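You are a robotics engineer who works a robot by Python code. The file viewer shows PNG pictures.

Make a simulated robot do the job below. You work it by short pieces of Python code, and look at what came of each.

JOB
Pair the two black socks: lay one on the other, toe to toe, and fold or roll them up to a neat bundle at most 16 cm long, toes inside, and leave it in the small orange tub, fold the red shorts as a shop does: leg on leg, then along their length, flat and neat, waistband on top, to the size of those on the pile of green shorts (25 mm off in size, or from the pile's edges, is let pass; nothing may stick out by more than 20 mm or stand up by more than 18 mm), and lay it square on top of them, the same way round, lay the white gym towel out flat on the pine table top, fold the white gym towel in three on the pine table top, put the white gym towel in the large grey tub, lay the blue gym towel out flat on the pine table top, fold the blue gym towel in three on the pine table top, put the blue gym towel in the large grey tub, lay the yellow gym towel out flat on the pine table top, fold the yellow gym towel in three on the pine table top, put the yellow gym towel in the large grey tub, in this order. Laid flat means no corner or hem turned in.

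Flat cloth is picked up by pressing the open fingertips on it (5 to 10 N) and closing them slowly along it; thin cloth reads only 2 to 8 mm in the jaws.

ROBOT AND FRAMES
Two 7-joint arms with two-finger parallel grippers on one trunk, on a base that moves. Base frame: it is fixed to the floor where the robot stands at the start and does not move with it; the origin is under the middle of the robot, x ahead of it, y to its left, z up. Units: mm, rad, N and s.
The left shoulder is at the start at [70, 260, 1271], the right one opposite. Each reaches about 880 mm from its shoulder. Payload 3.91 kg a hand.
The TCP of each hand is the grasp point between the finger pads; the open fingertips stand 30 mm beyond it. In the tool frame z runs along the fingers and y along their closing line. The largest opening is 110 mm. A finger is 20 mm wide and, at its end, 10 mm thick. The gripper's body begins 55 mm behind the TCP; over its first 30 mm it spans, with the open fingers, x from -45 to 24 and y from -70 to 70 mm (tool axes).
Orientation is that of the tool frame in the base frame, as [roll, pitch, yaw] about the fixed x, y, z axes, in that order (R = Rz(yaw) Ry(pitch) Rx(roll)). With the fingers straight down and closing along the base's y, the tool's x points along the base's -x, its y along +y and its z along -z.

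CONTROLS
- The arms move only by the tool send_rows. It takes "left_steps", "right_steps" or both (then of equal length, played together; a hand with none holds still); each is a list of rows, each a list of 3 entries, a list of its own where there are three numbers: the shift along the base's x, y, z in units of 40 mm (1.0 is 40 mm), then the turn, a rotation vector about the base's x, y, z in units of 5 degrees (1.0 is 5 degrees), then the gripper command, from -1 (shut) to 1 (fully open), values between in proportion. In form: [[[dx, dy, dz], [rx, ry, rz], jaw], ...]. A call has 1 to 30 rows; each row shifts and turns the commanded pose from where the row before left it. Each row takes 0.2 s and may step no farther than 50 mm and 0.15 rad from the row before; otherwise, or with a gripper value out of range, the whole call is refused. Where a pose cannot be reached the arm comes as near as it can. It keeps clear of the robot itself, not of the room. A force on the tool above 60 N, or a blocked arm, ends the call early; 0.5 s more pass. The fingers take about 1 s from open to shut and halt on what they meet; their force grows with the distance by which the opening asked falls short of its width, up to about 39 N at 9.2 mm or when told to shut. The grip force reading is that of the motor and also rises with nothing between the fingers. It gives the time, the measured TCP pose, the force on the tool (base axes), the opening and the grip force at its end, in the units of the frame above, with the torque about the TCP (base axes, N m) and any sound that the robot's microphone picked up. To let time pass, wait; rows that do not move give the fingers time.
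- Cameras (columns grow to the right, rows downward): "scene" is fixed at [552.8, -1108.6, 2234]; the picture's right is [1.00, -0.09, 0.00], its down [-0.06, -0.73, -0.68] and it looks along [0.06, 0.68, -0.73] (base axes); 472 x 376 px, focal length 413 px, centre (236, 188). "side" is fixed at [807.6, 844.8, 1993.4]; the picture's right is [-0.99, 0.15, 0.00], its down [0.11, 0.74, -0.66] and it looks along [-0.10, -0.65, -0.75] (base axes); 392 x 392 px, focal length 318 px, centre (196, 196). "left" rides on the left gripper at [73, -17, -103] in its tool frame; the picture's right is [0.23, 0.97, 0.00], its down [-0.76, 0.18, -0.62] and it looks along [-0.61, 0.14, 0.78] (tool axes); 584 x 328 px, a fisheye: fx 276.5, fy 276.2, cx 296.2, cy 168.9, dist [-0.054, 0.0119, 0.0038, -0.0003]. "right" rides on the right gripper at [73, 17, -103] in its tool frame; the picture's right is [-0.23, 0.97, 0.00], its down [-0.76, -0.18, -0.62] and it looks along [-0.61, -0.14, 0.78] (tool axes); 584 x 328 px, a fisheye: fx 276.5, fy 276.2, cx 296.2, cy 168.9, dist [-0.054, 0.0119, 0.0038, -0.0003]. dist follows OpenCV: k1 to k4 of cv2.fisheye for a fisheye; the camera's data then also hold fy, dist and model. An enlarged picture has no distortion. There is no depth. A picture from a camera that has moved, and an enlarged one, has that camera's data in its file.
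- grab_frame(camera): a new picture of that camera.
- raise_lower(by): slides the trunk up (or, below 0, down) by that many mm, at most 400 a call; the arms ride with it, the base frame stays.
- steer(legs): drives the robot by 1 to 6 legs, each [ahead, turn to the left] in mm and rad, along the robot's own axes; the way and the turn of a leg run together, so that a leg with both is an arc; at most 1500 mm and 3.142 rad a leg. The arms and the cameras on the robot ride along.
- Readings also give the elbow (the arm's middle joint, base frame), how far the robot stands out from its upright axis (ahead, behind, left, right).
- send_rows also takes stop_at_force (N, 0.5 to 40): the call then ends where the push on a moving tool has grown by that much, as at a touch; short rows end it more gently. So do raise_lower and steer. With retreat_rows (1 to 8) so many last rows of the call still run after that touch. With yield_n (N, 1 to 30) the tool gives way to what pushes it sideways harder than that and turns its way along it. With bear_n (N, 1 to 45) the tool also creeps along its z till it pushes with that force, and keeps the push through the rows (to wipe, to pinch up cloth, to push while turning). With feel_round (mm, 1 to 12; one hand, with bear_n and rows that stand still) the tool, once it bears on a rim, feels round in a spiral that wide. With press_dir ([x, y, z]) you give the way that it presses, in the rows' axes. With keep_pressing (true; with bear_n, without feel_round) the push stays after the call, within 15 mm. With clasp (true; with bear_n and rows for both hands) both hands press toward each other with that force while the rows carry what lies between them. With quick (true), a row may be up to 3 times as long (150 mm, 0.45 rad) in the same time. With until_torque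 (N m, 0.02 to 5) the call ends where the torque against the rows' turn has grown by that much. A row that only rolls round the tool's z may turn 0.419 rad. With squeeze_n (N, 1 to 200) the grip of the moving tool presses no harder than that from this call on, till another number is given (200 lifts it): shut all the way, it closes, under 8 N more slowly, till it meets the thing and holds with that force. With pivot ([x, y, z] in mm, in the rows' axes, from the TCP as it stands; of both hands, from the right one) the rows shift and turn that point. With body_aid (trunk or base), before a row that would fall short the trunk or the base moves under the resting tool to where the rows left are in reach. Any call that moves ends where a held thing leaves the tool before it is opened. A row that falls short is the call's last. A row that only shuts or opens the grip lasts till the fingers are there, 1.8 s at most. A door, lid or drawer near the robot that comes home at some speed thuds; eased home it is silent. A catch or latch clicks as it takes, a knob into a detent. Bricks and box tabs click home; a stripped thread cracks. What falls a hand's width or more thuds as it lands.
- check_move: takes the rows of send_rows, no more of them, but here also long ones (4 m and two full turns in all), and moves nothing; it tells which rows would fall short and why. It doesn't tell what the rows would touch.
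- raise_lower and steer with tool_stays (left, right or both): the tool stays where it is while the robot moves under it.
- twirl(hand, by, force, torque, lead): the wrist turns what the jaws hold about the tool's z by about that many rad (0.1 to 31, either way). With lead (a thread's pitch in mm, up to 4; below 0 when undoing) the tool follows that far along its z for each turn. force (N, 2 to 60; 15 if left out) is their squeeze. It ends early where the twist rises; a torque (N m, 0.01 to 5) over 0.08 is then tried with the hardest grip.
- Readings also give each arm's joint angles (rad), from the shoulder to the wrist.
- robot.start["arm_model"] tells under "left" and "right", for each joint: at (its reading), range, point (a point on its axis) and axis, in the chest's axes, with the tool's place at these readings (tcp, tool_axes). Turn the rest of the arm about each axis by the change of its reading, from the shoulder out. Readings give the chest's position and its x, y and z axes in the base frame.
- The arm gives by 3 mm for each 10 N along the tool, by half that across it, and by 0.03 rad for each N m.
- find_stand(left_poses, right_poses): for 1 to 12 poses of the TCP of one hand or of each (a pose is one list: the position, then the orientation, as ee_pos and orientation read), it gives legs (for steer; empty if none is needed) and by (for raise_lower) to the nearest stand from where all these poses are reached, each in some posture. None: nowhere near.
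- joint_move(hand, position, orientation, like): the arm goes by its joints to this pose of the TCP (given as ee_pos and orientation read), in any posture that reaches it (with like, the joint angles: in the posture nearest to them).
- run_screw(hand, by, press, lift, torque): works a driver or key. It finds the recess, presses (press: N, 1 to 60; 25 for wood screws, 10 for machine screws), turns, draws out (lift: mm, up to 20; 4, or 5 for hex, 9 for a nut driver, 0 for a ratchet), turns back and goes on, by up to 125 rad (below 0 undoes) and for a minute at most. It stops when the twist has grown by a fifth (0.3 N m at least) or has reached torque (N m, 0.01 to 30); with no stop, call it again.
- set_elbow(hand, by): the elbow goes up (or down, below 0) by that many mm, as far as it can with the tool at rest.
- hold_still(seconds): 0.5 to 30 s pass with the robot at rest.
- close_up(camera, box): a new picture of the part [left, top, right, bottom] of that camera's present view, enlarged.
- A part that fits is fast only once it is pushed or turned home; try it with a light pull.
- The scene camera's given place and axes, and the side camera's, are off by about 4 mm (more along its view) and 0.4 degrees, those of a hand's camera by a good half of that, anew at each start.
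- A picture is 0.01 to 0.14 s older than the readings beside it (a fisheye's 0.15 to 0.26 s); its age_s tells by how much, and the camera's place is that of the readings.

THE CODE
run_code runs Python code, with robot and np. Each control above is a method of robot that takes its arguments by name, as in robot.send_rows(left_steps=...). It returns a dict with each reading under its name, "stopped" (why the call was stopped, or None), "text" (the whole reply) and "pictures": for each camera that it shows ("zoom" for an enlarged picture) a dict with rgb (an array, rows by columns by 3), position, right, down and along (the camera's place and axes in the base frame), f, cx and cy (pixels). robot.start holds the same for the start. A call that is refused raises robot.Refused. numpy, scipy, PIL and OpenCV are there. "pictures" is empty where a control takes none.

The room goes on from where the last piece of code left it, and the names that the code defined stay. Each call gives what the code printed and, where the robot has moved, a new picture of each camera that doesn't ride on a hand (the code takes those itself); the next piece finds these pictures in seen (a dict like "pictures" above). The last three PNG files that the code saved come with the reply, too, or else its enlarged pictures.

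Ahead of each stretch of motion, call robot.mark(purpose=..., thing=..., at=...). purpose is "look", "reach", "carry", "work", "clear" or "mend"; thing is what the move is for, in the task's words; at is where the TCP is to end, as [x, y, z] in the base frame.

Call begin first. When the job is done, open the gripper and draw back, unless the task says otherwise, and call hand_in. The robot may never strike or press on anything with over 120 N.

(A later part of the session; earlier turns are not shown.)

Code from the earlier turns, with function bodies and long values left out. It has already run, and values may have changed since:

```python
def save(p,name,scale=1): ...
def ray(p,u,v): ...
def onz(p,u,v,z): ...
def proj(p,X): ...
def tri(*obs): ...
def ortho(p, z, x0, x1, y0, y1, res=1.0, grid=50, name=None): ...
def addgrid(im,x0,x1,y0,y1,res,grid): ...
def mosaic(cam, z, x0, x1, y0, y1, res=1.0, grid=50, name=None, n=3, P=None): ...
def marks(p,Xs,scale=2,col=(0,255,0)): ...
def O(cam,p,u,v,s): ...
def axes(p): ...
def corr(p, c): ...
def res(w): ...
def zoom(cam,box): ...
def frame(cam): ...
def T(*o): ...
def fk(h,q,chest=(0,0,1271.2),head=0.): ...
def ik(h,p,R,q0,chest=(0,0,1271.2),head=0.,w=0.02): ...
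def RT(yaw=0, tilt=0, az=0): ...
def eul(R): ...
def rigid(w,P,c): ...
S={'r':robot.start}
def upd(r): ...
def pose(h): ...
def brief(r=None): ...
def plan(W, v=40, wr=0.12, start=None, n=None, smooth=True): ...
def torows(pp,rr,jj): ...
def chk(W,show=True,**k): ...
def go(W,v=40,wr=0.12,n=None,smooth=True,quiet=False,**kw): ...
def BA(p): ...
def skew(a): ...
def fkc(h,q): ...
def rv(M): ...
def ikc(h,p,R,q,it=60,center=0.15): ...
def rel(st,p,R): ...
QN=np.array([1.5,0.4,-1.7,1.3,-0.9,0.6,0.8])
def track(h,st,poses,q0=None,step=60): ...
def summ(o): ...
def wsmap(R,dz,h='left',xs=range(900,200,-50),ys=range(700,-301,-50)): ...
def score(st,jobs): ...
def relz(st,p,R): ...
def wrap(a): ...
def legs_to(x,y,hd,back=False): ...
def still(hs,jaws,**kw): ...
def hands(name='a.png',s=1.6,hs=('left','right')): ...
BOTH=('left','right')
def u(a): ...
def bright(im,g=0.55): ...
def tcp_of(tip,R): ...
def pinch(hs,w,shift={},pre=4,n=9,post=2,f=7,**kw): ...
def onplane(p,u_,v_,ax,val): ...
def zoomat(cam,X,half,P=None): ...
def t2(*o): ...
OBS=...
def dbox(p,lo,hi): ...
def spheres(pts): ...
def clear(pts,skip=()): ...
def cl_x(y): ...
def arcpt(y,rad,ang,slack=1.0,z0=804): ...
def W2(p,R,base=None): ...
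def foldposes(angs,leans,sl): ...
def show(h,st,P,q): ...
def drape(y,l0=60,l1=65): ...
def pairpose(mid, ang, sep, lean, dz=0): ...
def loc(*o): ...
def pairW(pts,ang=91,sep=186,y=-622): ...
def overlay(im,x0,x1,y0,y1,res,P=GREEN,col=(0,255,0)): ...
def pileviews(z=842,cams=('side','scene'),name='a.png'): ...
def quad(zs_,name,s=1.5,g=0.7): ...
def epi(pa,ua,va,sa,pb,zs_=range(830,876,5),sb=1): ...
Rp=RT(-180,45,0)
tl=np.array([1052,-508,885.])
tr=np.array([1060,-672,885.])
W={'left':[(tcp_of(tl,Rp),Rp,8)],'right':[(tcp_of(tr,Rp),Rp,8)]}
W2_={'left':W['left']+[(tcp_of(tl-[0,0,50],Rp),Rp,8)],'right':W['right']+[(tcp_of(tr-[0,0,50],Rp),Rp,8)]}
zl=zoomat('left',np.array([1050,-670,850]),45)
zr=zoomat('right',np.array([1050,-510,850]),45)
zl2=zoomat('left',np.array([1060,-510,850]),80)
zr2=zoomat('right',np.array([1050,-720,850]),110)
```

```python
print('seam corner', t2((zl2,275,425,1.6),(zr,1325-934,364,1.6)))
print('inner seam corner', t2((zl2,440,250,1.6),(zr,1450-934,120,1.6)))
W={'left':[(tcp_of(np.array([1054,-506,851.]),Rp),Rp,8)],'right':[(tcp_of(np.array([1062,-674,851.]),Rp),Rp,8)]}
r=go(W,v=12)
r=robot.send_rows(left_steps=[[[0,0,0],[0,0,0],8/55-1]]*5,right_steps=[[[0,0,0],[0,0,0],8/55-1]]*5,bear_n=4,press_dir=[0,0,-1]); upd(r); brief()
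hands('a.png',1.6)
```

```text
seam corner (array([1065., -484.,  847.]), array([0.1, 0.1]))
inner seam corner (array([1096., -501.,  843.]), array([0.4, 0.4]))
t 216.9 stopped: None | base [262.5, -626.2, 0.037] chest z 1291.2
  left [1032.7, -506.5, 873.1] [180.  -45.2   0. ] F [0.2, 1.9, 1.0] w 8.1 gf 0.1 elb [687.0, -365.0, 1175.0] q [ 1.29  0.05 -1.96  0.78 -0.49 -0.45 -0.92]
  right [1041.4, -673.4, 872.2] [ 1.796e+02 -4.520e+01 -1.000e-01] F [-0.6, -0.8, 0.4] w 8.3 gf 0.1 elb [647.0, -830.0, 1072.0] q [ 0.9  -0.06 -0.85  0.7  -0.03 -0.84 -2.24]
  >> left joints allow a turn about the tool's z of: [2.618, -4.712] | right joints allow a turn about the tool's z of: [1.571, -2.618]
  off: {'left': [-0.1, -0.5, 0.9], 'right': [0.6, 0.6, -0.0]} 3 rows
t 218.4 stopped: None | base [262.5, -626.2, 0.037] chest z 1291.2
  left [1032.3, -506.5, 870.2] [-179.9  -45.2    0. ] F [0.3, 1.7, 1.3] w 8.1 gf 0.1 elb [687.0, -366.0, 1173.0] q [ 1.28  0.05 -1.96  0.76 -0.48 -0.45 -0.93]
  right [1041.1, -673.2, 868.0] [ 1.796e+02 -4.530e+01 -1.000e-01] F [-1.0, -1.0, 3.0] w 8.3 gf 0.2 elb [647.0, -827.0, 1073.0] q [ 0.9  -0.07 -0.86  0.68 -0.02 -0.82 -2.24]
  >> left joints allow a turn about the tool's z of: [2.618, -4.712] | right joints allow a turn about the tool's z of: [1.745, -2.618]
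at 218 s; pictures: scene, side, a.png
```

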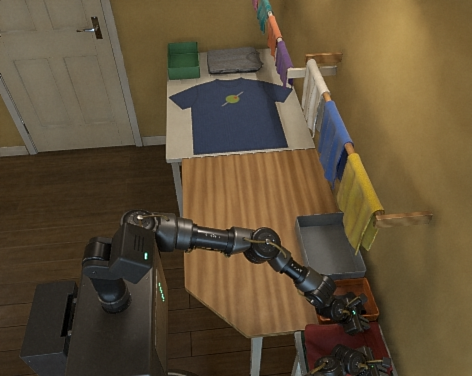

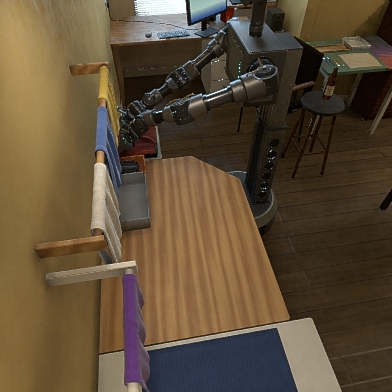

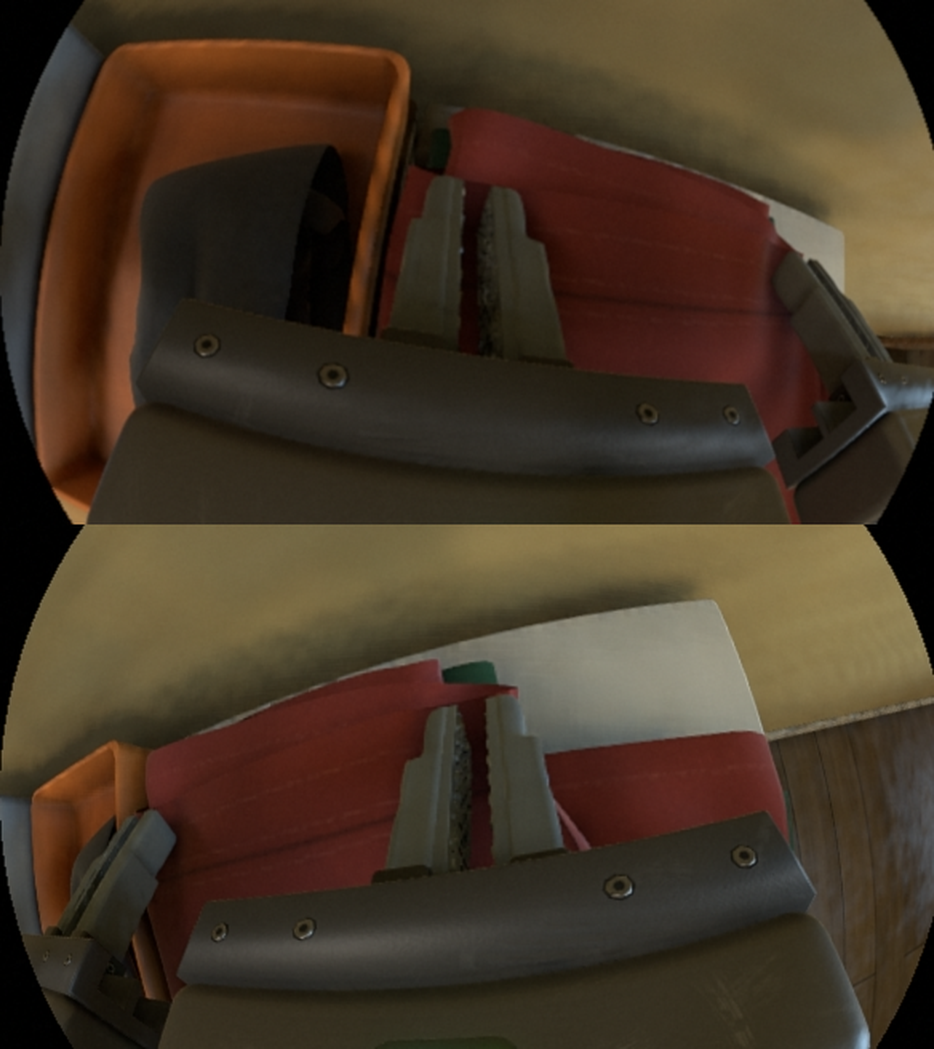

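```python
robot.mark(purpose='clear',thing='red shorts',at=[1010,-674,915])
W={'left':[(tcp_of(np.array([1050,-506,875.]),Rp),Rp,8),(tcp_of(np.array([1020,-506,895.]),Rp),Rp,8)],'right':[(tcp_of(np.array([1058,-674,875.]),Rp),Rp,8),(tcp_of(np.array([1028,-674,895.]),Rp),Rp,8)]}
r=go(W,v=16)
zl=zoomat('left',np.array([1055,-675,850]),45); zr=zoomat('right',np.array([1055,-675,850]),60)
print(quad([zl,zr],'a.png',1.6))
```

```text
t 220.1 stopped: None | base [262.5, -626.2, 0.037] chest z 1291.1
  left [999.4, -505.6, 915.9] [ 1.80e+02 -4.52e+01  1.00e-01] F [0.3, 2.0, 0.1] w 8.1 gf 0.0 elb [694.0, -318.0, 1210.0] q [ 1.38  0.18 -1.9   1.13 -0.62 -0.63 -0.8 ]
  right [1007.6, -674.0, 914.8] [-1.797e+02 -4.480e+01 -1.000e-01] F [-0.3, -0.5, 0.2] w 8.3 gf 0.0 elb [632.0, -871.0, 1047.0] q [ 0.82  0.04 -0.83  1.09 -0.1  -1.1  -2.21]
  >> left joints allow a turn about the tool's z of: [2.793, -5.061] | right joints allow a turn about the tool's z of: [1.745, -2.793]
  off: {'left': [0.6, 0.4, -0.3], 'right': [0.8, 0.0, -1.4]} 5 rows
[0, 934]
at 220 s; pictures: scene, side, a.png
```

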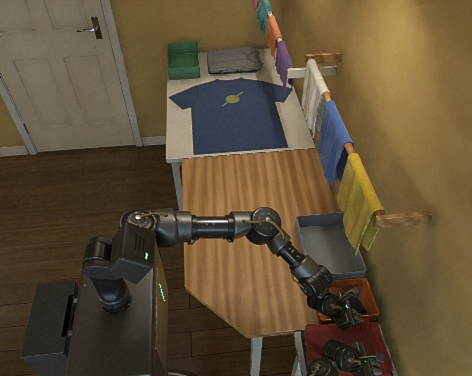

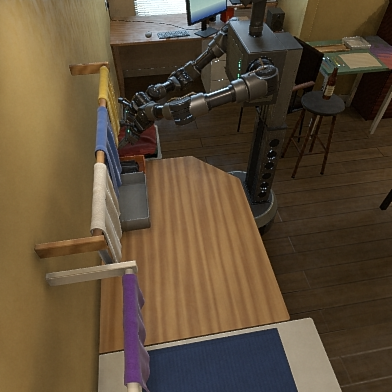

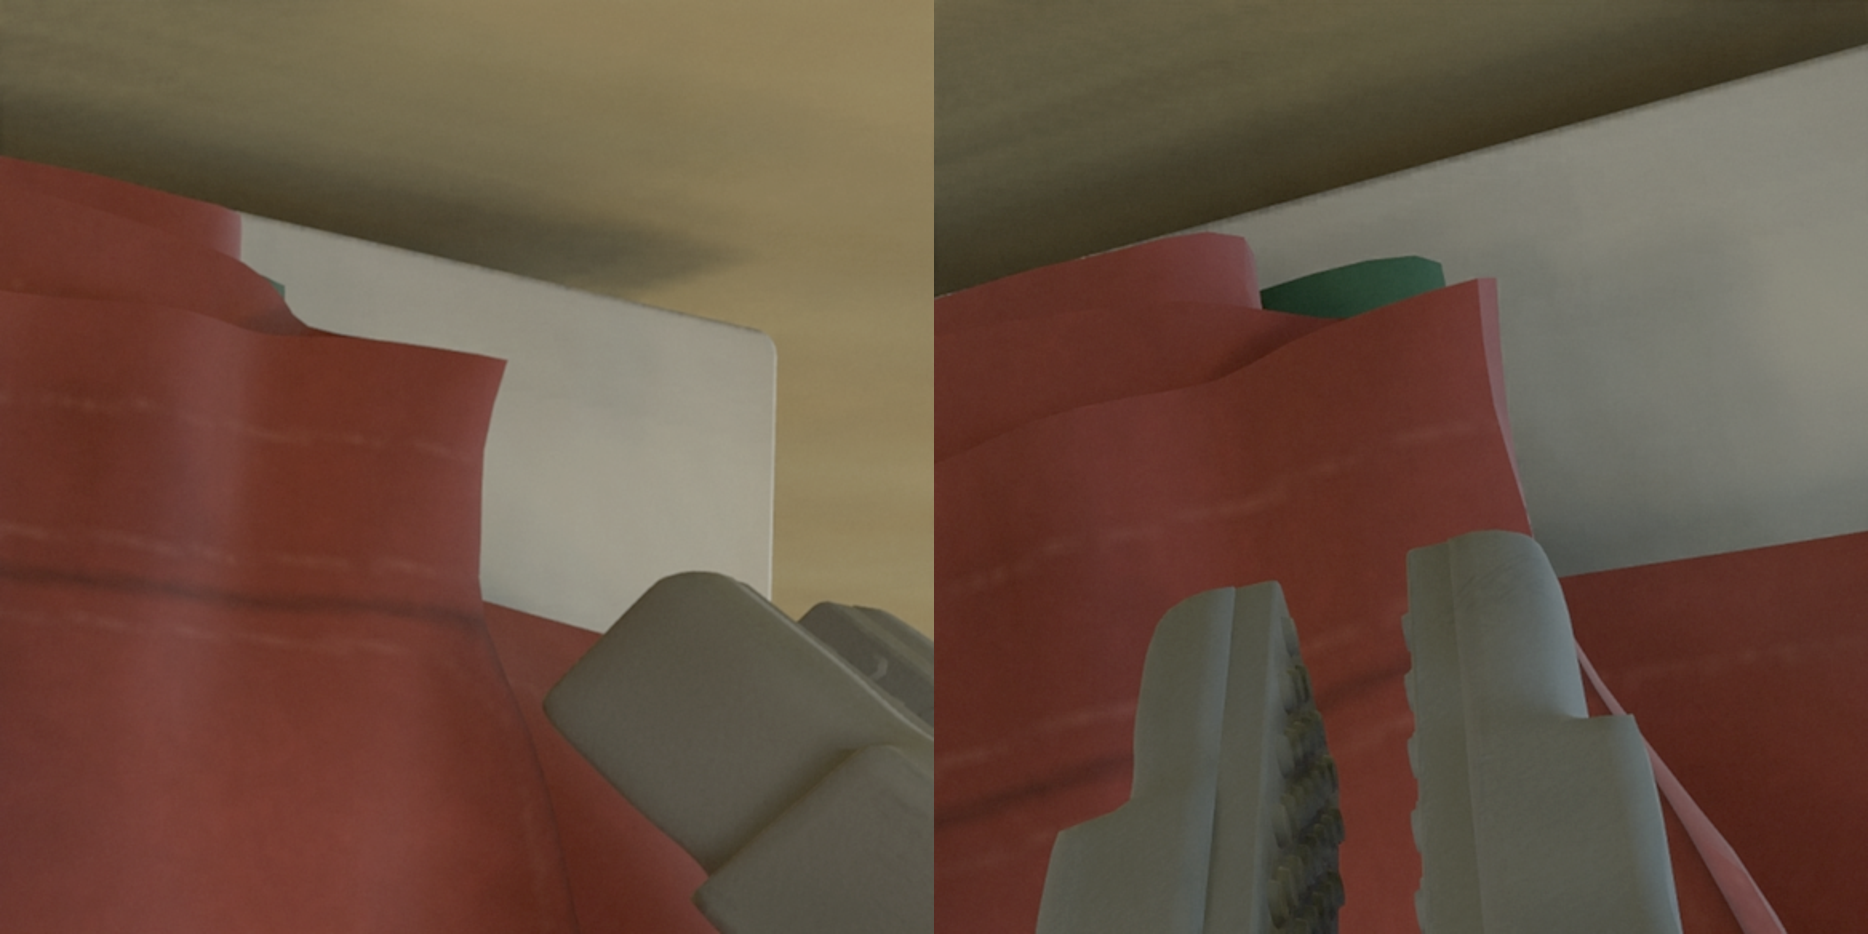

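```python
print('outer corner', t2((zl,507,360,1.6),(zr,1480-934,279,1.6)))
print('inner corner', t2((zl,240,212,1.6),(zr,1240-934,237,1.6)))
print('kink', t2((zl,262,333,1.6),(zr,1215-934,378,1.6)))
zl2=zoomat('left',np.array([1010,-740,850]),50); zr2=zoomat('right',np.array([1010,-740,850]),90)
print(quad([zl2,zr2],'a.png',1.6))
```

```text
outer corner (array([1075., -688.,  855.]), array([0.6, 0.6]))
inner corner (array([1097., -662.,  836.]), array([1.4, 1.4]))
kink (array([1075., -658.,  846.]), array([0.4, 0.4]))
[0, 934]
at 220 s; pictures: a.png
```

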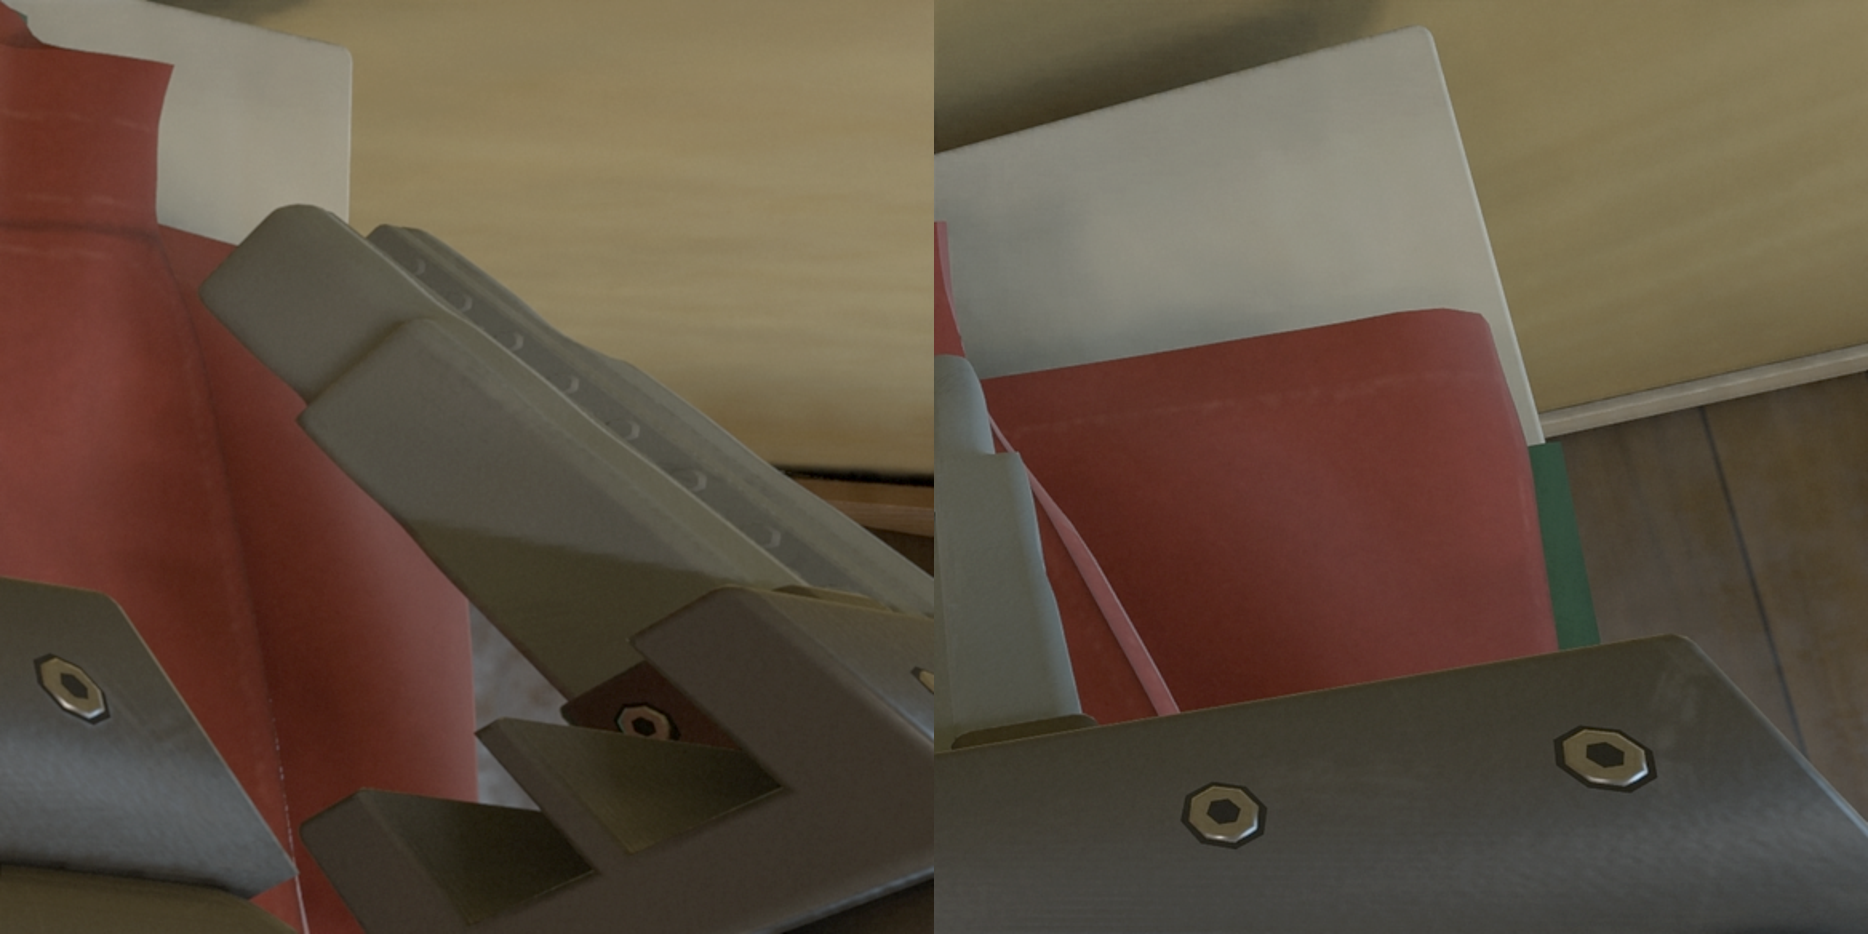

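```python
def curvematch(pa,ptsa,sa,pb,ptsb,sb,zs_=np.arange(825,890,0.5)):
    B=np.array(ptsb,float)/sb
    out=[]
    for (uu,vv) in ptsa:
        best=None
        for z in zs_:
            X=onz(pa,uu/sa,vv/sa,z); q=np.array(proj(pb,X))[:2]
            d=1e9
            for a,b in zip(B[:-1],B[1:]):
                t=np.clip((q-a)@(b-a)/((b-a)@(b-a)),0,1); d=min(d,np.linalg.norm(a+t*(b-a)-q))
            if best is None or d<best[0]: best=(d,X)
        out.append((np.round(best[1]).tolist(),round(best[0],1)))
    return out
print(curvematch(zr2,[(995-934,425),(1035-934,485),(1080-934,555),(1160-934,705)],1.6,zl2,[(160,232),(190,295),(213,400),(240,530),(262,650),(280,780),(303,930)],1.6))
print([np.round(onz(zr2,(1470-934)/1.6,310/1.6,z)).tolist() for z in (830,840,850,860)])
print(curvematch(zr2,[(1500-934,360),(1530-934,470),(1555-934,640)],1.6,zl2,[(465,400),(470,600),(477,790)],1.6))
```

```text
[([1034.0, -691.0, 856.0], np.float64(0.2)), ([1021.0, -696.0, 856.0], np.float64(0.7)), ([1007.0, -702.0, 856.0], np.float64(0.3)), ([979.0, -710.0, 856.0], np.float64(0.3))]
[[1043.0, -786.0, 830.0], [1041.0, -781.0, 840.0], [1038.0, -777.0, 850.0], [1035.0, -772.0, 860.0]]
[([1029.0, -783.0, 843.0], np.float64(22.9)), ([1009.0, -784.0, 842.0], np.float64(0.4)), ([978.0, -779.0, 847.0], np.float64(0.6))]
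at 220 s; pictures: none, as the robot has not moved
```

```python
am=robot.start['arm_model']['left']
for j in am['joints'] if 'joints' in am else am: print(j)
print(am.keys() if hasattr(am,'keys') else '')
print(QN)
import dis
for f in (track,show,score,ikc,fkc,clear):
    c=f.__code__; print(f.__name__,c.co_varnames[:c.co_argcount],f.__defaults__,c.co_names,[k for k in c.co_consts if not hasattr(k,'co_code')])
print(OBS)
```

```text
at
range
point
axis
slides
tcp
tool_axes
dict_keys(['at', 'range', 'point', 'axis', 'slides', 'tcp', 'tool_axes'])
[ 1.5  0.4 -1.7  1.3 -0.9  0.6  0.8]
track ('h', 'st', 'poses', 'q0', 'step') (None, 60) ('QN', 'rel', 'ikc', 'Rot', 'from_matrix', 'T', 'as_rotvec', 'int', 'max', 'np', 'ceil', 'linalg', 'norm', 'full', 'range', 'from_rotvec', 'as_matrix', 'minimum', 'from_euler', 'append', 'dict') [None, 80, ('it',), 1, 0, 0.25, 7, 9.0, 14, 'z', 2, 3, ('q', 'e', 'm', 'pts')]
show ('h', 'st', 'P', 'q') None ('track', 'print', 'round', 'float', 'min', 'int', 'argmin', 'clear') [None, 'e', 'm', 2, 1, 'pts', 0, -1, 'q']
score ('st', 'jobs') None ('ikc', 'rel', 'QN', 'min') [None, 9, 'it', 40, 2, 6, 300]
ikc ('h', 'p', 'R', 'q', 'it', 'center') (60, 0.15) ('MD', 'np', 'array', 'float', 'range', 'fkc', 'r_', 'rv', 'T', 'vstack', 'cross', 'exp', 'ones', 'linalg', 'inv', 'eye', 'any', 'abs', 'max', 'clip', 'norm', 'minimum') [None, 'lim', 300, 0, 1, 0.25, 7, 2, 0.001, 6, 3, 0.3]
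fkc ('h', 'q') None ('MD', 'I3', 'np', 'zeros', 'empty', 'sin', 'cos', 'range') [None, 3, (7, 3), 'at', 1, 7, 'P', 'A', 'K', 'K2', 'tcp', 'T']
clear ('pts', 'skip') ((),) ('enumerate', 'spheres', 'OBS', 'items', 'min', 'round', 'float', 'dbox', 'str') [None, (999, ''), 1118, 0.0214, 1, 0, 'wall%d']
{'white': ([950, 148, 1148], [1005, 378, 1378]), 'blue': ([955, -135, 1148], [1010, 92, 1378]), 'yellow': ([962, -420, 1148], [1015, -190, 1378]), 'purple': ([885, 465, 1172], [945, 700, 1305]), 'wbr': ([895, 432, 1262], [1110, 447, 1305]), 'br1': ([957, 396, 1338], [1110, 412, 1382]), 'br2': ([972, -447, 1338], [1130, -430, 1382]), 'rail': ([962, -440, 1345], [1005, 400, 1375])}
at 220 s; pictures: none, as the robot has not moved
```

```python
for k in ['at','range','point','axis','tcp']: print(k,np.round(np.array(am[k],float),2).tolist())
r=S['r']; print([k for k in r.keys()])
st=(160,255,0,1150)
Ru=RT(-90,150,0); print(np.round(Ru,2))
T=track('left',st,[(tcp_of(np.array([965,345,1174.]),Ru),Ru)])
print(T[0]['q'].round(2),T[0]['e'],T[0]['m'],np.round(T[0]['pts']))
```

```text
at [1.76, 0.23, -2.02, 1.28, -1.23, 0.29, 2.63]
range [[-1.15, 2.97], [-0.4, 2.57], [-2.57, 2.57], [0.03, 2.51], [-1.47, 1.47], [-2.01, 2.01], [-3.0, 3.0]]
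point [[69.8, 187.8, 0.1], [69.8, 260.1, 0.1], [178.4, 285.7, 20.9], [440.6, 318.0, 57.7], [592.1, 151.5, -6.8], [611.4, 162.2, -81.1], [611.4, 162.2, -136.1]]
axis [[0.0, -1.0, 0.0], [-0.19, 0.0, 0.98], [-0.96, -0.22, -0.18], [0.08, 0.42, -0.9], [-0.84, -0.47, -0.29], [-0.49, 0.87, -0.0], [0.0, 0.0, 1.0]]
tcp [611.4, 162.1, -271.1]
['stopped', 'text', 'clock', 'left_ee_pos', 'left_orientation', 'left_contact_force', 'left_wrist_torque', 'left_grip_width', 'left_finger_force', 'left_joint angles', 'left_elbow', 'right_ee_pos', 'right_orientation', 'right_contact_force', 'right_wrist_torque', 'right_grip_width', 'right_finger_force', 'right_joint angles', 'right_elbow', "left joints allow a turn about the tool's z of", "right joints allow a turn about the tool's z of", 'trunk travel left (down, up)', 'robot x, y, heading', 'stands out', 'chest position', 'chest axes', 'pictures']
[[ 0.   -0.87  0.5 ]
 [ 1.    0.    0.  ]
 [-0.    0.5   0.87]]
[ 1.01 -0.25 -0.19  0.65  0.3   0.93 -1.58] 2.149327374516762e-10 [1.96056205 0.15327401 2.37796246 0.61895647 1.16441846 1.07215317
 1.42102209] [[ 230.  443. 1150.]
 [ 230.  515. 1150.]
 [ 323.  487. 1091.]
 [ 555.  417.  980.]
 [ 778.  346.  975.]
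 [ 855.  345.  983.]
 [ 882.  345. 1031.]]
at 220 s; pictures: none, as the robot has not moved
```

```python
YAW={'left':-90,'right':90}
def RL(h,lam,az=0): return RT(YAW[h]+az,lam,az)
def cyc(h,yc,sep,pts):
    y=yc+(sep/2 if h=='left' else -sep/2)
    return [(tcp_of(np.array([x,y,z],float),RL(h,l)),RL(h,l)) for (x,z,l) in pts]
pts=[(700,1000,90),(940,1110,145),(965,1174,145),(850,1230,125),(740,1280,95),(650,1300,70),(1030,1250,80),(820,1030,65),(610,815,50),(590,880,25),(620,803,0),(500,1000,0),(670,830,-25),(810,803,0),(700,950,10),(520,830,25)]
for cz in (1150,1220,1290):
    print('chest',cz)
    for h in ['left']:
        T=track(h,(160,255,0,cz),cyc(h,262,170,pts))
        for p,t in zip(pts,T): print(p,round(t['e'],1),np.round(t['q'],2),'m',round(float(t['m'].min()),2),int(t['m'].argmin())+1,'elb',np.round(t['pts'][3]),'wr',np.round(t['pts'][4]))
```

```text
chest 1150
(700, 1000, 90) 15.6 [ 0.76  0.24 -0.87  2.35 -1.47 -2.01  0.68] m 0.0 5 elb [501. 581. 893.] wr [ 518.  409. 1051.]
(940, 1110, 145) 37.5 [ 1.53 -0.22 -2.57  0.73 -1.17 -1.9   2.21] m 0.0 3 elb [ 594.  415. 1111.] wr [763. 302. 994.]
(965, 1174, 145) 59.1 [ 1.67 -0.22 -2.57  0.79 -1.17 -1.79  2.19] m 0.0 3 elb [ 596.  415. 1160.] wr [ 771.  298. 1057.]
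(850, 1230, 125) 0.0 [ 2.01  0.15 -2.19  1.78 -0.87 -1.86  1.48] m 0.02 3 elb [ 579.  545. 1295.] wr [ 646.  354. 1177.]
(740, 1280, 95) 0.0 [ 1.44  0.33 -1.02  2.26 -0.06 -1.87 -0.46] m 0.14 6 elb [ 595.  613. 1118.] wr [ 547.  413. 1230.]
(650, 1300, 70) 153.5 [ 1.16 -0.04 -0.44  2.27 -0.11 -2.01 -1.03] m 0.0 6 elb [ 587.  487. 1024.] wr [ 540.  407. 1239.]
(1030, 1250, 80) 95.6 [ 1.42  0.02 -0.66  1.08 -0.06 -1.08 -0.86] m 0.0 6 elb [ 608.  505. 1116.] wr [ 769.  392. 1243.]
(820, 1030, 65) 0.0 [ 0.91  0.23 -0.81  2.01 -0.08 -1.68 -0.66] m 0.33 6 elb [537. 581. 936.] wr [ 608.  408. 1077.]
(610, 815, 50) 0.0 [ 0.72  0.44 -1.39  2.34 -0.24 -1.89  0.06] m 0.12 6 elb [468. 647. 886.] wr [463. 420. 944.]
(590, 880, 25) 70.2 [ 1.46  0.27 -2.31  2.51  1.47 -2.01 -0.59] m 0.0 4 elb [ 596.  595. 1090.] wr [454. 434. 996.]
(620, 803, 0) 129.1 [ 0.25 -0.06 -0.45  1.93  0.12 -2.01 -1.21] m 0.0 5 elb [351. 479. 792.] wr [535. 383. 900.]
(500, 1000, 0) 341.9 [-0.09 -0.4  -0.19  2.51 -0.35 -2.01 -1.25] m 0.0 2 elb [230. 362. 803.] wr [403. 400. 956.]
(670, 830, -25) 328.8 [ 0.28 -0.13 -0.33  1.69  0.2  -2.01 -1.35] m 0.0 2 elb [362. 458. 799.] wr [573. 382. 866.]
(810, 803, 0) 183.1 [ 0.85 -0.19 -0.28  1.11  0.21 -1.98 -1.44] m 0.0 6 elb [528. 434. 929.] wr [740. 356. 992.]
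(700, 950, 10) 178.0 [ 0.54 -0.16 -0.29  1.83 -0.07 -2.01 -1.17] m 0.0 6 elb [447. 447. 846.] wr [618. 386. 995.]
(520, 830, 25) 162.3 [ 1.42  0.1  -2.49  2.51  1.47 -2.01 -0.35] m 0.0 4 elb [ 601.  533. 1070.] wr [424. 419. 966.]
chest 1220
(700, 1000, 90) 26.3 [ 1.68  0.08 -2.49  2.19 -0.   -2.01  0.92] m 0.0 6 elb [ 609.  528. 1236.] wr [ 529.  394. 1062.]
(940, 1110, 145) 100.5 [ 1.37 -0.25 -2.57  0.56 -1.15 -1.91  2.23] m 0.0 3 elb [ 580.  405. 1123.] wr [ 753.  301. 1004.]
(965, 1174, 145) 78.5 [ 1.51 -0.24 -2.57  0.65 -1.16 -1.84  2.21] m 0.0 3 elb [ 591.  409. 1173.] wr [ 767.  299. 1064.]
(850, 1230, 125) 0.0 [ 1.88  0.11 -2.26  1.73 -0.84 -1.97  1.52] m 0.0 3 elb [ 597.  531. 1317.] wr [ 654.  351. 1180.]
(740, 1280, 95) 0.0 [ 1.51  0.43 -1.32  2.32 -0.14 -1.87 -0.09] m 0.12 6 elb [ 586.  646. 1206.] wr [ 544.  421. 1256.]
(650, 1300, 70) 100.9 [ 2.34  0.27 -2.35  2.51  1.47 -2.01 -0.53] m 0.0 4 elb [ 512.  594. 1462.] wr [ 495.  438. 1288.]
(1030, 1250, 80) 63.7 [ 1.31  0.08 -0.78  1.16  0.   -1.04 -0.79] m 0.0 5 elb [ 602.  524. 1145.] wr [ 767.  394. 1248.]
(820, 1030, 65) 0.0 [ 0.96  0.38 -1.13  1.97  0.06 -1.55 -0.47] m 0.45 6 elb [ 534.  629. 1024.] wr [ 605.  416. 1092.]
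(610, 815, 50) 0.0 [ 0.91  0.43 -1.76  2.18 -0.26 -1.75  0.43] m 0.25 6 elb [507. 647. 996.] wr [473. 416. 972.]
(590, 880, 25) 33.2 [ 0.28  0.15 -0.74  2.28  0.01 -2.01 -0.83] m 0.0 6 elb [356. 552. 864.] wr [ 465.  402. 1006.]
(620, 803, 0) 62.1 [ 0.21 -0.13 -0.33  1.85 -0.11 -2.01 -1.11] m 0.0 6 elb [335. 458. 860.] wr [541. 388. 946.]
(500, 1000, 0) 241.0 [ 1.27  0.27 -2.25  2.51  1.47 -2.01 -0.6 ] m 0.0 4 elb [ 579.  594. 1093.] wr [ 425.  427. 1034.]
(670, 830, -25) 275.1 [ 0.8  -0.27 -0.08  0.81 -0.03 -2.01 -1.25] m 0.0 4 elb [512. 412. 988.] wr [738. 351. 973.]
(810, 803, 0) 60.0 [ 0.79 -0.2  -0.24  0.99  0.15 -1.8  -1.4 ] m 0.0 6 elb [514. 432. 983.] wr [ 736.  360. 1005.]
(700, 950, 10) 119.2 [ 0.47 -0.14 -0.31  1.83 -0.08 -2.01 -1.15] m 0.0 6 elb [425. 453. 901.] wr [ 605.  387. 1035.]
(520, 830, 25) 100.0 [-0.09 -0.09 -0.42  2.38 -0.7  -2.01 -0.59] m 0.0 6 elb [225. 468. 843.] wr [405. 407. 980.]
chest 1290
(700, 1000, 90) 25.4 [ 1.53  0.02 -2.57  2.04 -0.1  -2.01  1.08] m 0.0 3 elb [ 607.  507. 1250.] wr [ 526.  385. 1067.]
(940, 1110, 145) 116.4 [ 1.21 -0.28 -2.57  0.39 -1.17 -1.91  2.29] m 0.0 3 elb [ 556.  393. 1139.] wr [ 734.  299. 1019.]
(965, 1174, 145) 113.7 [ 1.35 -0.27 -2.57  0.49 -1.17 -1.85  2.26] m 0.0 3 elb [ 575.  398. 1185.] wr [ 755.  297. 1075.]
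(850, 1230, 125) 26.1 [ 1.83 -0.01 -2.54  1.67 -0.44 -2.01  1.4 ] m 0.0 3 elb [ 602.  492. 1364.] wr [ 657.  359. 1179.]
(740, 1280, 95) 0.0 [ 1.55  0.44 -1.57  2.32 -0.32 -1.9   0.31] m 0.02 6 elb [ 586.  647. 1284.] wr [ 544.  417. 1285.]
(650, 1300, 70) 58.6 [ 2.22  0.16 -2.42  2.51  1.47 -2.01 -0.44] m 0.0 4 elb [ 543.  553. 1501.] wr [ 497.  421. 1313.]
(1030, 1250, 80) 24.4 [ 1.16  0.05 -0.75  1.17  0.22 -0.95 -1.01] m 0.0 5 elb [ 586.  512. 1158.] wr [ 760.  381. 1243.]
(820, 1030, 65) 0.0 [ 1.05  0.41 -1.56  1.87  0.62 -1.44 -0.62] m 0.54 2 elb [ 542.  637. 1112.] wr [ 592.  409. 1087.]
(610, 815, 50) 0.0 [ 1.04  0.32 -2.11  1.99 -0.23 -1.63  0.73] m 0.37 6 elb [ 539.  609. 1091.] wr [479. 404. 993.]
(590, 880, 25) 0.0 [ 0.32  0.27 -0.94  2.17  0.18 -1.89 -0.77] m 0.12 6 elb [363. 591. 943.] wr [ 461.  400. 1036.]
(620, 803, 0) 0.0 [ 0.29 -0.02 -0.57  1.7   0.34 -1.97 -1.33] m 0.03 6 elb [362. 489. 935.] wr [551. 364. 992.]
(500, 1000, 0) 201.1 [ 1.29  0.33 -2.36  2.51  1.47 -2.01 -0.53] m 0.0 4 elb [ 575.  618. 1169.] wr [ 425.  455. 1093.]
(670, 830, -25) 189.4 [ 0.62 -0.24 -0.18  1.    0.12 -2.01 -1.38] m 0.0 4 elb [ 468.  421. 1010.] wr [692. 354. 999.]
(810, 803, 0) 0.0 [ 0.78 -0.21 -0.2   0.78  0.04 -1.58 -1.33] m 0.01 6 elb [ 512.  432. 1050.] wr [ 735.  366. 1022.]
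(700, 950, 10) 56.3 [ 0.42 -0.15 -0.3   1.79 -0.15 -2.01 -1.11] m 0.0 6 elb [410. 449. 962.] wr [ 601.  385. 1082.]
(520, 830, 25) 32.8 [ 0.22  0.37 -1.07  2.22 -0.09 -1.79 -0.37] m 0.0 6 elb [323. 626. 939.] wr [ 409.  417. 1002.]
at 220 s; pictures: none, as the robot has not moved
```

```python
from scipy.spatial.transform import Rotation as Rot
def base_now():
    b=S['r']['robot x, y, heading']; return np.array([b[0],b[1],b[2],S['r']['chest position'][2]])
def mapst(st,p,R):
    b=base_now()
    Rs=Rot.from_euler('z',st[2]).as_matrix(); Rb=Rot.from_euler('z',b[2]).as_matrix()
    pr=Rs.T@(np.array(p)-[st[0],st[1],st[3]])
    return Rb@pr+[b[0],b[1],b[3]], Rb@Rs.T@R
def chklong(P,st=None,show=True):
    kw={}
    for h in P:
        p0,R0=pose(h)[:2]; rows=[]
        for w in P[h]:
            p,R=w[0],w[1]
            if st is not None: p,R=mapst(st,p,R)
            rv_=Rot.from_matrix(R@R0.T).as_rotvec()
            rows.append([((p-p0)/40).tolist(),(np.degrees(rv_)/5).tolist(),-0.5]); p0,R0=p,R
        kw[h+'_steps']=rows
    try: t=robot.check_move(**kw)['text']
    except robot.Refused as e: t='REFUSED '+str(e)
    if show: print(t)
    return t
print(S['r']['trunk travel left (down, up)'],S['r']['stands out'])
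pts=[(720,1020,80),(940,1120,138),(965,1174,138),(850,1230,125),(760,1280,100),(700,1300,85),(1000,1250,85),(810,1030,65),(600,815,50),(590,880,25),(610,803,0),(520,980,0),(670,830,-25),(810,803,0),(700,950,10),(530,830,25)]
for cz in (1290,1220):
    print('chest',cz)
    chklong({h:cyc(h,262,170,pts) for h in BOTH},(160,255,0,cz))
```

```text
[-801.0, 139.0] [770.0, 280.0, 380.0, 340.0]
chest 1290
left hand would fall short: row 5, 6, 7, 9, 10, 11, 12, 13, 14, 15, 16 (row 5: the arm would meet the other arm; short by 14.0 mm and 0.052 rad; the last pose is in reach with the trunk moved by -50.0 mm; with body_aid the robot looks for a place from which the rows are in reach)
right hand would fall short: row 6, 7, 9, 10, 11, 12, 13, 14, 15, 16 (row 6: the arm would meet the robot's body; short by 57.0 mm and 0.227 rad; the last pose is in reach with the trunk moved by 50.0 mm; with body_aid the robot looks for a place from which the rows are in reach)
chest 1220
left hand would fall short: row 2, 3, 6, 7, 10, 11, 12, 13, 14, 15, 16 (row 2: joint 3 at its end (1 is at the shoulder); short by 22.0 mm and 0.087 rad; another posture of the arm reaches the last pose; with body_aid the robot looks for a place from which the rows are in reach)
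right hand would fall short: row 5, 6, 7, 8, 9, 10, 11, 12, 13, 14, 15, 16 (row 5: the arm would meet the robot's body; short by 9.0 mm and 0.035 rad; the last pose is in reach with the trunk moved by -50.0 mm; with body_aid the robot looks for a place from which the rows are in reach)
at 220 s; pictures: scene, side
```

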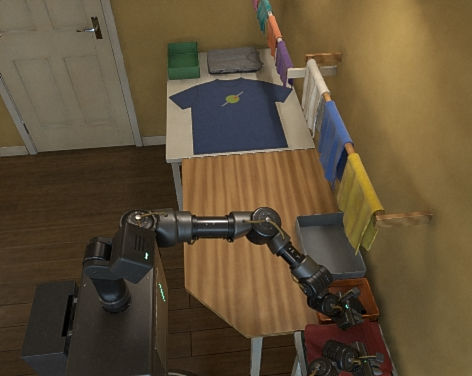

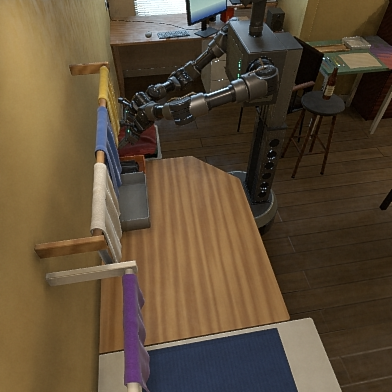

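```python
A=[(720,1020,80),(940,1120,138),(965,1174,138)]
lift=[(880,1260,130),(830,1450,120),(790,1680,110)]
down=[(900,1450,95),(1000,1250,85),(810,1030,65),(620,815,45),(600,880,25),(630,803,0)]
fold=[(540,980,0),(690,830,-25),(820,803,0),(700,950,10),(540,830,25)]
for cz in (1290,1340):
    print('chest',cz)
    chklong({h:cyc(h,262,170,A+lift+down) for h in BOTH},(160,255,0,cz))
    chklong({h:cyc(h,262,170,down[-2:]+fold) for h in BOTH},(160,255,0,cz))
```

```text
chest 1290
left hand would fall short: row 11, 12 (row 11: joint 2, 5 at its end (1 is at the shoulder); short by 40.0 mm and 0.192 rad; another posture of the arm reaches the last pose; with body_aid the robot looks for a place from which the rows are in reach)
right hand would fall short: row 10, 11, 12 (row 10: the arm would meet the other arm; short by 220.0 mm and 0.279 rad; another posture of the arm reaches the last pose; with body_aid the robot looks for a place from which the rows are in reach)
right hand would fall short: row 5, 7 (row 5: joint 3 at its end (1 is at the shoulder); short by 50.0 mm and 0.175 rad; the last pose is in reach with the trunk moved by 50.0 mm; with body_aid the robot looks for a place from which the rows are in reach)
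chest 1340
left hand would fall short: row 2, 3, 6, 11, 12 (row 2: the arm is stretched; short by 6.0 mm and 0.017 rad; another posture of the arm reaches the last pose; with body_aid the robot looks for a place from which the rows are in reach)
right hand would fall short: row 2, 3, 7 (row 2: the arm would meet the robot's body; short by 36.0 mm and 0.157 rad; another posture of the arm reaches the last pose; with body_aid the robot looks for a place from which the rows are in reach)
left hand would fall short: row 4, 5 (row 4: joint 3 at its end (1 is at the shoulder); short by 4.0 mm and 0.0 rad; another posture of the arm reaches the last pose; with body_aid the robot looks for a place from which the rows are in reach)
right hand would fall short: row 4, 5 (row 4: joint 3 at its end (1 is at the shoulder); short by 10.0 mm and 0.017 rad; another posture of the arm reaches the last pose; with body_aid the robot looks for a place from which the rows are in reach)
at 220 s; pictures: scene, side
```

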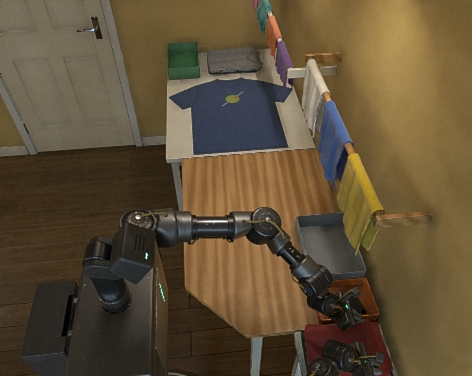

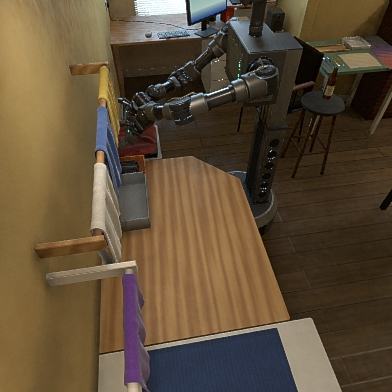

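```python
o=fkc('left',np.array(QN)); print([np.shape(x) for x in o])
LIM={h:np.array(robot.start['arm_model'][h]['range'],float) for h in BOTH}
def jac(h,q):
    p,R,P,A=fkc(h,q)[:4]
    return p,R,P,np.vstack([np.cross(A,p-P).T,A.T*300])
def solve(h,p,R,q,it=20):
    q=q.copy()
    for i in range(it):
        pc,Rc,P,J=jac(h,q)
        e=np.r_[p-pc,300*Rot.from_matrix(R@Rc.T).as_rotvec()]
        if np.linalg.norm(e)<0.05: break
        dq=J.T@np.linalg.solve(J@J.T+np.eye(6)*4,e); m=np.abs(dq).max()
        q+=dq*min(1,0.4/m)
    return q,np.linalg.norm(e),P,J
def selfmotion(h,st,p,R,q0,step=0.12,N=70):
    pr,Rr=rel(st,p,R)
    q,e,P,J=solve(h,pr,Rr,np.array(q0,float),80)
    if e>1: return []
    out=[]
    for sgn in (1,-1):
        qq=q.copy(); n0=None; seq=[]
        for k in range(N):
            qq,e,P,J=solve(h,pr,Rr,qq,6)
            if e>1: break
            m=np.minimum(qq-LIM[h][:,0],LIM[h][:,1]-qq)
            seq.append((qq.copy(),m.min(),int(m.argmin())+1,P.copy()))
            if m.min()<-0.5: break
            n=np.linalg.svd(J)[2][-1]
            if n0 is None: n=n*np.sign(n[2])*sgn
            elif n@n0<0: n=-n
            n0=n; qq=qq+step*n
        out=seq[::-1]+out if sgn==-1 else seq
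    return out
def report(h,st,p,R,q0):
    sm=selfmotion(h,st,p,R,q0)
    ok=[s for s in sm if s[1]>0.03]
    if not ok: return 'none'
    b=max(ok,key=lambda s:s[1])
    return 'q3 %.2f..%.2f elbz %d..%d best m %.2f q %s wr_y %d..%d'%(ok[0][0][2],ok[-1][0][2],min(s[3][3][2] for s in ok),max(s[3][3][2] for s in ok),b[1],np.round(b[0],2),min(s[3][4][1] for s in ok),max(s[3][4][1] for s in ok))
st=(160,255,0,1290)
allp=A+lift+down+fold
for pt,(p,R) in zip(allp,cyc('left',255,185,allp)):
    print(pt,report('left',st,p,R,[1.2,0.2,-1.2,1.3,0,-0.5,-0.5]))
```

```text
[(3,), (3, 3), (7, 3), (7, 3)]
(720, 1020, 80) none
(940, 1120, 138) q3 0.22..0.13 elbz -245..-172 best m 0.19 q [ 0.92 -0.21  0.26  0.23 -0.68  1.18 -2.44] wr_y 66..148
(965, 1174, 138) q3 0.31..0.33 elbz -225..-145 best m 0.18 q [ 1.   -0.22  0.38  0.23 -0.75  1.05 -2.53] wr_y 63..150
(880, 1260, 130) q3 -1.58..-0.06 elbz -301..-176 best m 0.50 q [ 0.77  0.1  -0.96  1.46  0.95 -0.01 -1.38] wr_y 92..104
(830, 1450, 120) q3 -1.34..-0.33 elbz -221..-74 best m 0.43 q [ 1.07  0.06 -0.88  1.89  1.03 -0.73 -1.82] wr_y 70..88
(790, 1680, 110) q3 -0.36..-2.38 elbz 46..363 best m 0.58 q [ 1.85  0.2  -0.7   1.66 -0.83 -1.43 -0.02] wr_y 36..169
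(900, 1450, 95) q3 -2.51..-0.35 elbz -118..295 best m 0.71 q [ 1.72  0.35 -1.18  1.67 -0.75 -1.29  0.36] wr_y 49..167
(1000, 1250, 85) q3 -2.50..-0.11 elbz -194..153 best m 0.71 q [ 1.5   0.31 -1.5   1.35 -0.08 -1.05  0.  ] wr_y 71..159
(810, 1030, 65) q3 -0.41..-2.52 elbz -327..96 best m 0.54 q [ 1.13  0.39 -1.34  1.89 -0.88 -1.47  0.67] wr_y 47..169
(620, 815, 45) q3 -2.49..-1.33 elbz -287..-198 best m 0.45 q [ 0.94  0.41 -1.96  1.99  0.02 -1.56  0.33] wr_y 122..169
(600, 880, 25) q3 -1.93..-0.07 elbz -373..-216 best m 0.13 q [ 0.24  0.19 -0.77  2.15 -0.02 -1.88 -0.77] wr_y 128..154
(630, 803, 0) none
(540, 980, 0) none
(690, 830, -25) q3 0.15..-0.31 elbz -178..-151 best m 0.10 q [ 1.05 -0.16  0.22  0.14 -1.36 -1.81 -0.07] wr_y 31..168
(820, 803, 0) q3 -0.19..-0.44 elbz -225..-125 best m 0.27 q [ 1.02 -0.13 -0.31  0.35 -0.77 -1.29 -0.55] wr_y 56..156
(700, 950, 10) none
(540, 830, 25) q3 -2.19..-0.10 elbz -379..-229 best m 0.23 q [ 0.25  0.36 -1.08  2.18  0.03 -1.77 -0.48] wr_y 147..165
at 220 s; pictures: none, as the robot has not moved
```

```python
def RL(h,lam,phi=0,az=0):
    R=RT(YAW[h],lam,0)
    s=-1 if h=='left' else 1
    for sg in (1,-1):
        Rn=R@Rot.from_euler('y',sg*phi,degrees=True).as_matrix()
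        if phi==0 or np.sign(Rn[1,2])==s*np.sign(phi): break
    return Rot.from_euler('z',az,degrees=True).as_matrix()@Rn
def cyc(h,yc,sep,pts):
    y=yc+(sep/2 if h=='left' else -sep/2); out=[]
    for q in pts:
        R=RL(h,q[2],q[3] if len(q)>3 else 0)
        out.append((tcp_of(np.array([q[0],y,q[1]],float),R),R))
    return out
def rep2(h,st,p,R):
    res=[]
    for q0 in ([1.2,0.2,-1.2,1.3,0,-0.5,-0.5],[1.5,0.4,-1.9,1.5,-1.0,0.2,0.9]):
        s=report(h,st,p,R,q0)
        if s!='none': res.append(s)
    return res[-1] if res else 'none'
for phi in (0,20):
  allp=[(940,1120,138,phi),(965,1174,138,phi),(790,1680,110,phi),(1000,1250,80,phi),(810,1030,55,phi),(620,815,45,phi),(620,815,35,phi),(600,880,20,phi/2),(630,803,0,0),(540,980,0,0),(690,830,-25,0),(820,803,0,0),(540,830,25,0),(540,803,0,0)]
  print('phi',phi)
  for pt,(p,R) in zip(allp,cyc('left',255,185,allp)):
    print(pt,rep2('left',st,p,R))
```

```text
phi 0
(940, 1120, 138, 0) q3 0.22..0.13 elbz -245..-172 best m 0.19 q [ 0.92 -0.21  0.26  0.23 -0.68  1.18 -2.44] wr_y 66..148
(965, 1174, 138, 0) q3 0.31..0.33 elbz -225..-145 best m 0.18 q [ 1.   -0.22  0.38  0.23 -0.75  1.05 -2.53] wr_y 63..150
(790, 1680, 110, 0) q3 -2.42..-0.39 elbz 47..364 best m 0.58 q [ 1.86  0.2  -0.71  1.65 -0.87 -1.42  0.02] wr_y 37..169
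(1000, 1250, 80, 0) q3 -2.47..-0.15 elbz -180..161 best m 0.69 q [ 1.53  0.29 -1.42  1.33 -0.35 -1.03  0.16] wr_y 68..160
(810, 1030, 55, 0) q3 -2.47..-1.70 elbz -25..124 best m 0.36 q [ 1.81  0.11 -2.17  1.84 -1.1  -0.87  1.75] wr_y 74..95
(620, 815, 45, 0) q3 -2.49..-1.33 elbz -287..-198 best m 0.45 q [ 0.94  0.41 -1.96  1.99  0.02 -1.56  0.33] wr_y 122..169
(620, 815, 35, 0) q3 -2.52..-2.09 elbz -129..-48 best m 0.22 q [ 1.4  -0.03 -2.31  1.93 -1.25 -0.97  2.11] wr_y 55..63
(600, 880, 20, 0.0) q3 -2.48..-1.94 elbz -57..62 best m 0.34 q [ 1.64  0.04 -2.22  2.09 -1.11 -0.56  2.01] wr_y 74..75
(630, 803, 0, 0) q3 -2.49..-1.58 elbz -153..-4 best m 0.44 q [ 1.45  0.14 -2.13  1.6  -1.   -0.13  1.45] wr_y 92..101
(540, 980, 0, 0) q3 -2.52..-1.72 elbz 23..197 best m 0.30 q [ 1.85  0.16 -2.01  2.22 -1.1   0.    1.99] wr_y 91..93
(690, 830, -25, 0) q3 -2.53..-2.52 elbz -113..-67 best m 0.12 q [ 1.39 -0.22 -2.45  0.57 -1.22  0.91  0.84] wr_y 41..61
(820, 803, 0, 0) q3 -0.19..-0.44 elbz -225..-125 best m 0.27 q [ 1.02 -0.13 -0.31  0.35 -0.77 -1.29 -0.55] wr_y 56..156
(540, 830, 25, 0) q3 -2.51..-2.26 elbz -83..-27 best m 0.18 q [ 1.48 -0.17 -2.39  2.15 -1.26 -0.81  2.41] wr_y 50..50
(540, 803, 0, 0) q3 -2.49..-1.77 elbz -148..-7 best m 0.42 q [ 1.42  0.14 -2.14  1.9  -1.05 -0.32  1.72] wr_y 87..90
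phi 20
(940, 1120, 138, 20) q3 -0.33..-0.65 elbz -260..-174 best m 0.39 q [ 0.77 -0.01 -0.58  0.7   0.38  0.9  -1.31] wr_y 131..230
(965, 1174, 138, 20) q3 -0.69..-0.81 elbz -237..-148 best m 0.41 q [ 0.87  0.01 -0.69  0.69  0.49  0.79 -1.18] wr_y 136..231
(790, 1680, 110, 20) q3 -2.49..0.20 elbz 14..351 best m 0.76 q [ 2.2   0.53 -1.3   1.71 -0.68 -0.76  0.41] wr_y 178..242
(1000, 1250, 80, 20) q3 -2.46..0.31 elbz -189..140 best m 0.84 q [ 1.57  0.44 -1.52  1.36 -0.23 -0.56  0.15] wr_y 168..231
(810, 1030, 55, 20) q3 -2.49..0.25 elbz -317..95 best m 0.61 q [ 0.87  0.49 -0.87  1.91 -0.85 -0.98  0.24] wr_y 201..244
(620, 815, 45, 20) q3 -2.50..0.12 elbz -376..-154 best m 0.49 q [ 0.87  0.6  -2.    2.02  0.54 -1.03 -0.19] wr_y 186..244
(620, 815, 35, 20) q3 -2.47..0.17 elbz -379..-91 best m 0.50 q [-0.03  0.13 -0.26  2.01 -0.76 -1.16 -0.56] wr_y 198..244
(600, 880, 20, 10.0) q3 -2.47..-1.65 elbz -121..47 best m 0.37 q [ 1.5   0.3  -2.04  2.14 -1.06 -0.69  1.71] wr_y 131..136
(630, 803, 0, 0) q3 -2.49..-1.58 elbz -153..-4 best m 0.44 q [ 1.45  0.14 -2.13  1.6  -1.   -0.13  1.45] wr_y 92..101
(540, 980, 0, 0) q3 -2.52..-1.72 elbz 23..197 best m 0.30 q [ 1.85  0.16 -2.01  2.22 -1.1   0.    1.99] wr_y 91..93
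(690, 830, -25, 0) q3 -2.53..-2.52 elbz -113..-67 best m 0.12 q [ 1.39 -0.22 -2.45  0.57 -1.22  0.91  0.84] wr_y 41..61
(820, 803, 0, 0) q3 -0.19..-0.44 elbz -225..-125 best m 0.27 q [ 1.02 -0.13 -0.31  0.35 -0.77 -1.29 -0.55] wr_y 56..156
(540, 830, 25, 0) q3 -2.51..-2.26 elbz -83..-27 best m 0.18 q [ 1.48 -0.17 -2.39  2.15 -1.26 -0.81  2.41] wr_y 50..50
(540, 803, 0, 0) q3 -2.49..-1.77 elbz -148..-7 best m 0.42 q [ 1.42  0.14 -2.14  1.9  -1.05 -0.32  1.72] wr_y 87..90
at 220 s; pictures: none, as the robot has not moved
```

```python
robot.mark(purpose='clear',thing='red shorts',at=[800,-700,990])
Rp2=RT(-180,55,0)
W={'left':[(tcp_of(np.array([825,-506,970.]),Rp2),Rp2,24)],'right':[(tcp_of(np.array([825,-705,970.]),Rp2),Rp2,24)]}
r=go(W,v=36)
hands('a.png',1.6)
```

```text
t 223.3 stopped: None | base [262.5, -626.2, 0.037] chest z 1289.1
  left [800.4, -506.5, 987.3] [ 1.796e+02 -5.460e+01  1.000e-01] F [-0.1, 2.2, 0.4] w 25.2 gf 0.2 elb [704.0, -388.0, 1316.0] q [ 1.7  -0.03 -2.3   2.06 -1.46 -1.05  0.76]
  right [799.5, -704.8, 987.7] [179.9 -54.9   0. ] F [-0.4, -0.6, 0.3] w 24.2 gf 0.1 elb [639.0, -1015.0, 1091.0] q [ 0.98  0.45 -1.57  2.1   0.18 -1.67 -1.72]
  >> left joints allow a turn about the tool's z of: [3.84, -2.269] | right joints allow a turn about the tool's z of: [5.061, -1.396]
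  off: {'left': [-0.0, -0.5, 0.1], 'right': [-0.9, 0.2, 0.5]} 7 rows
at 223 s; pictures: scene, side, a.png
```

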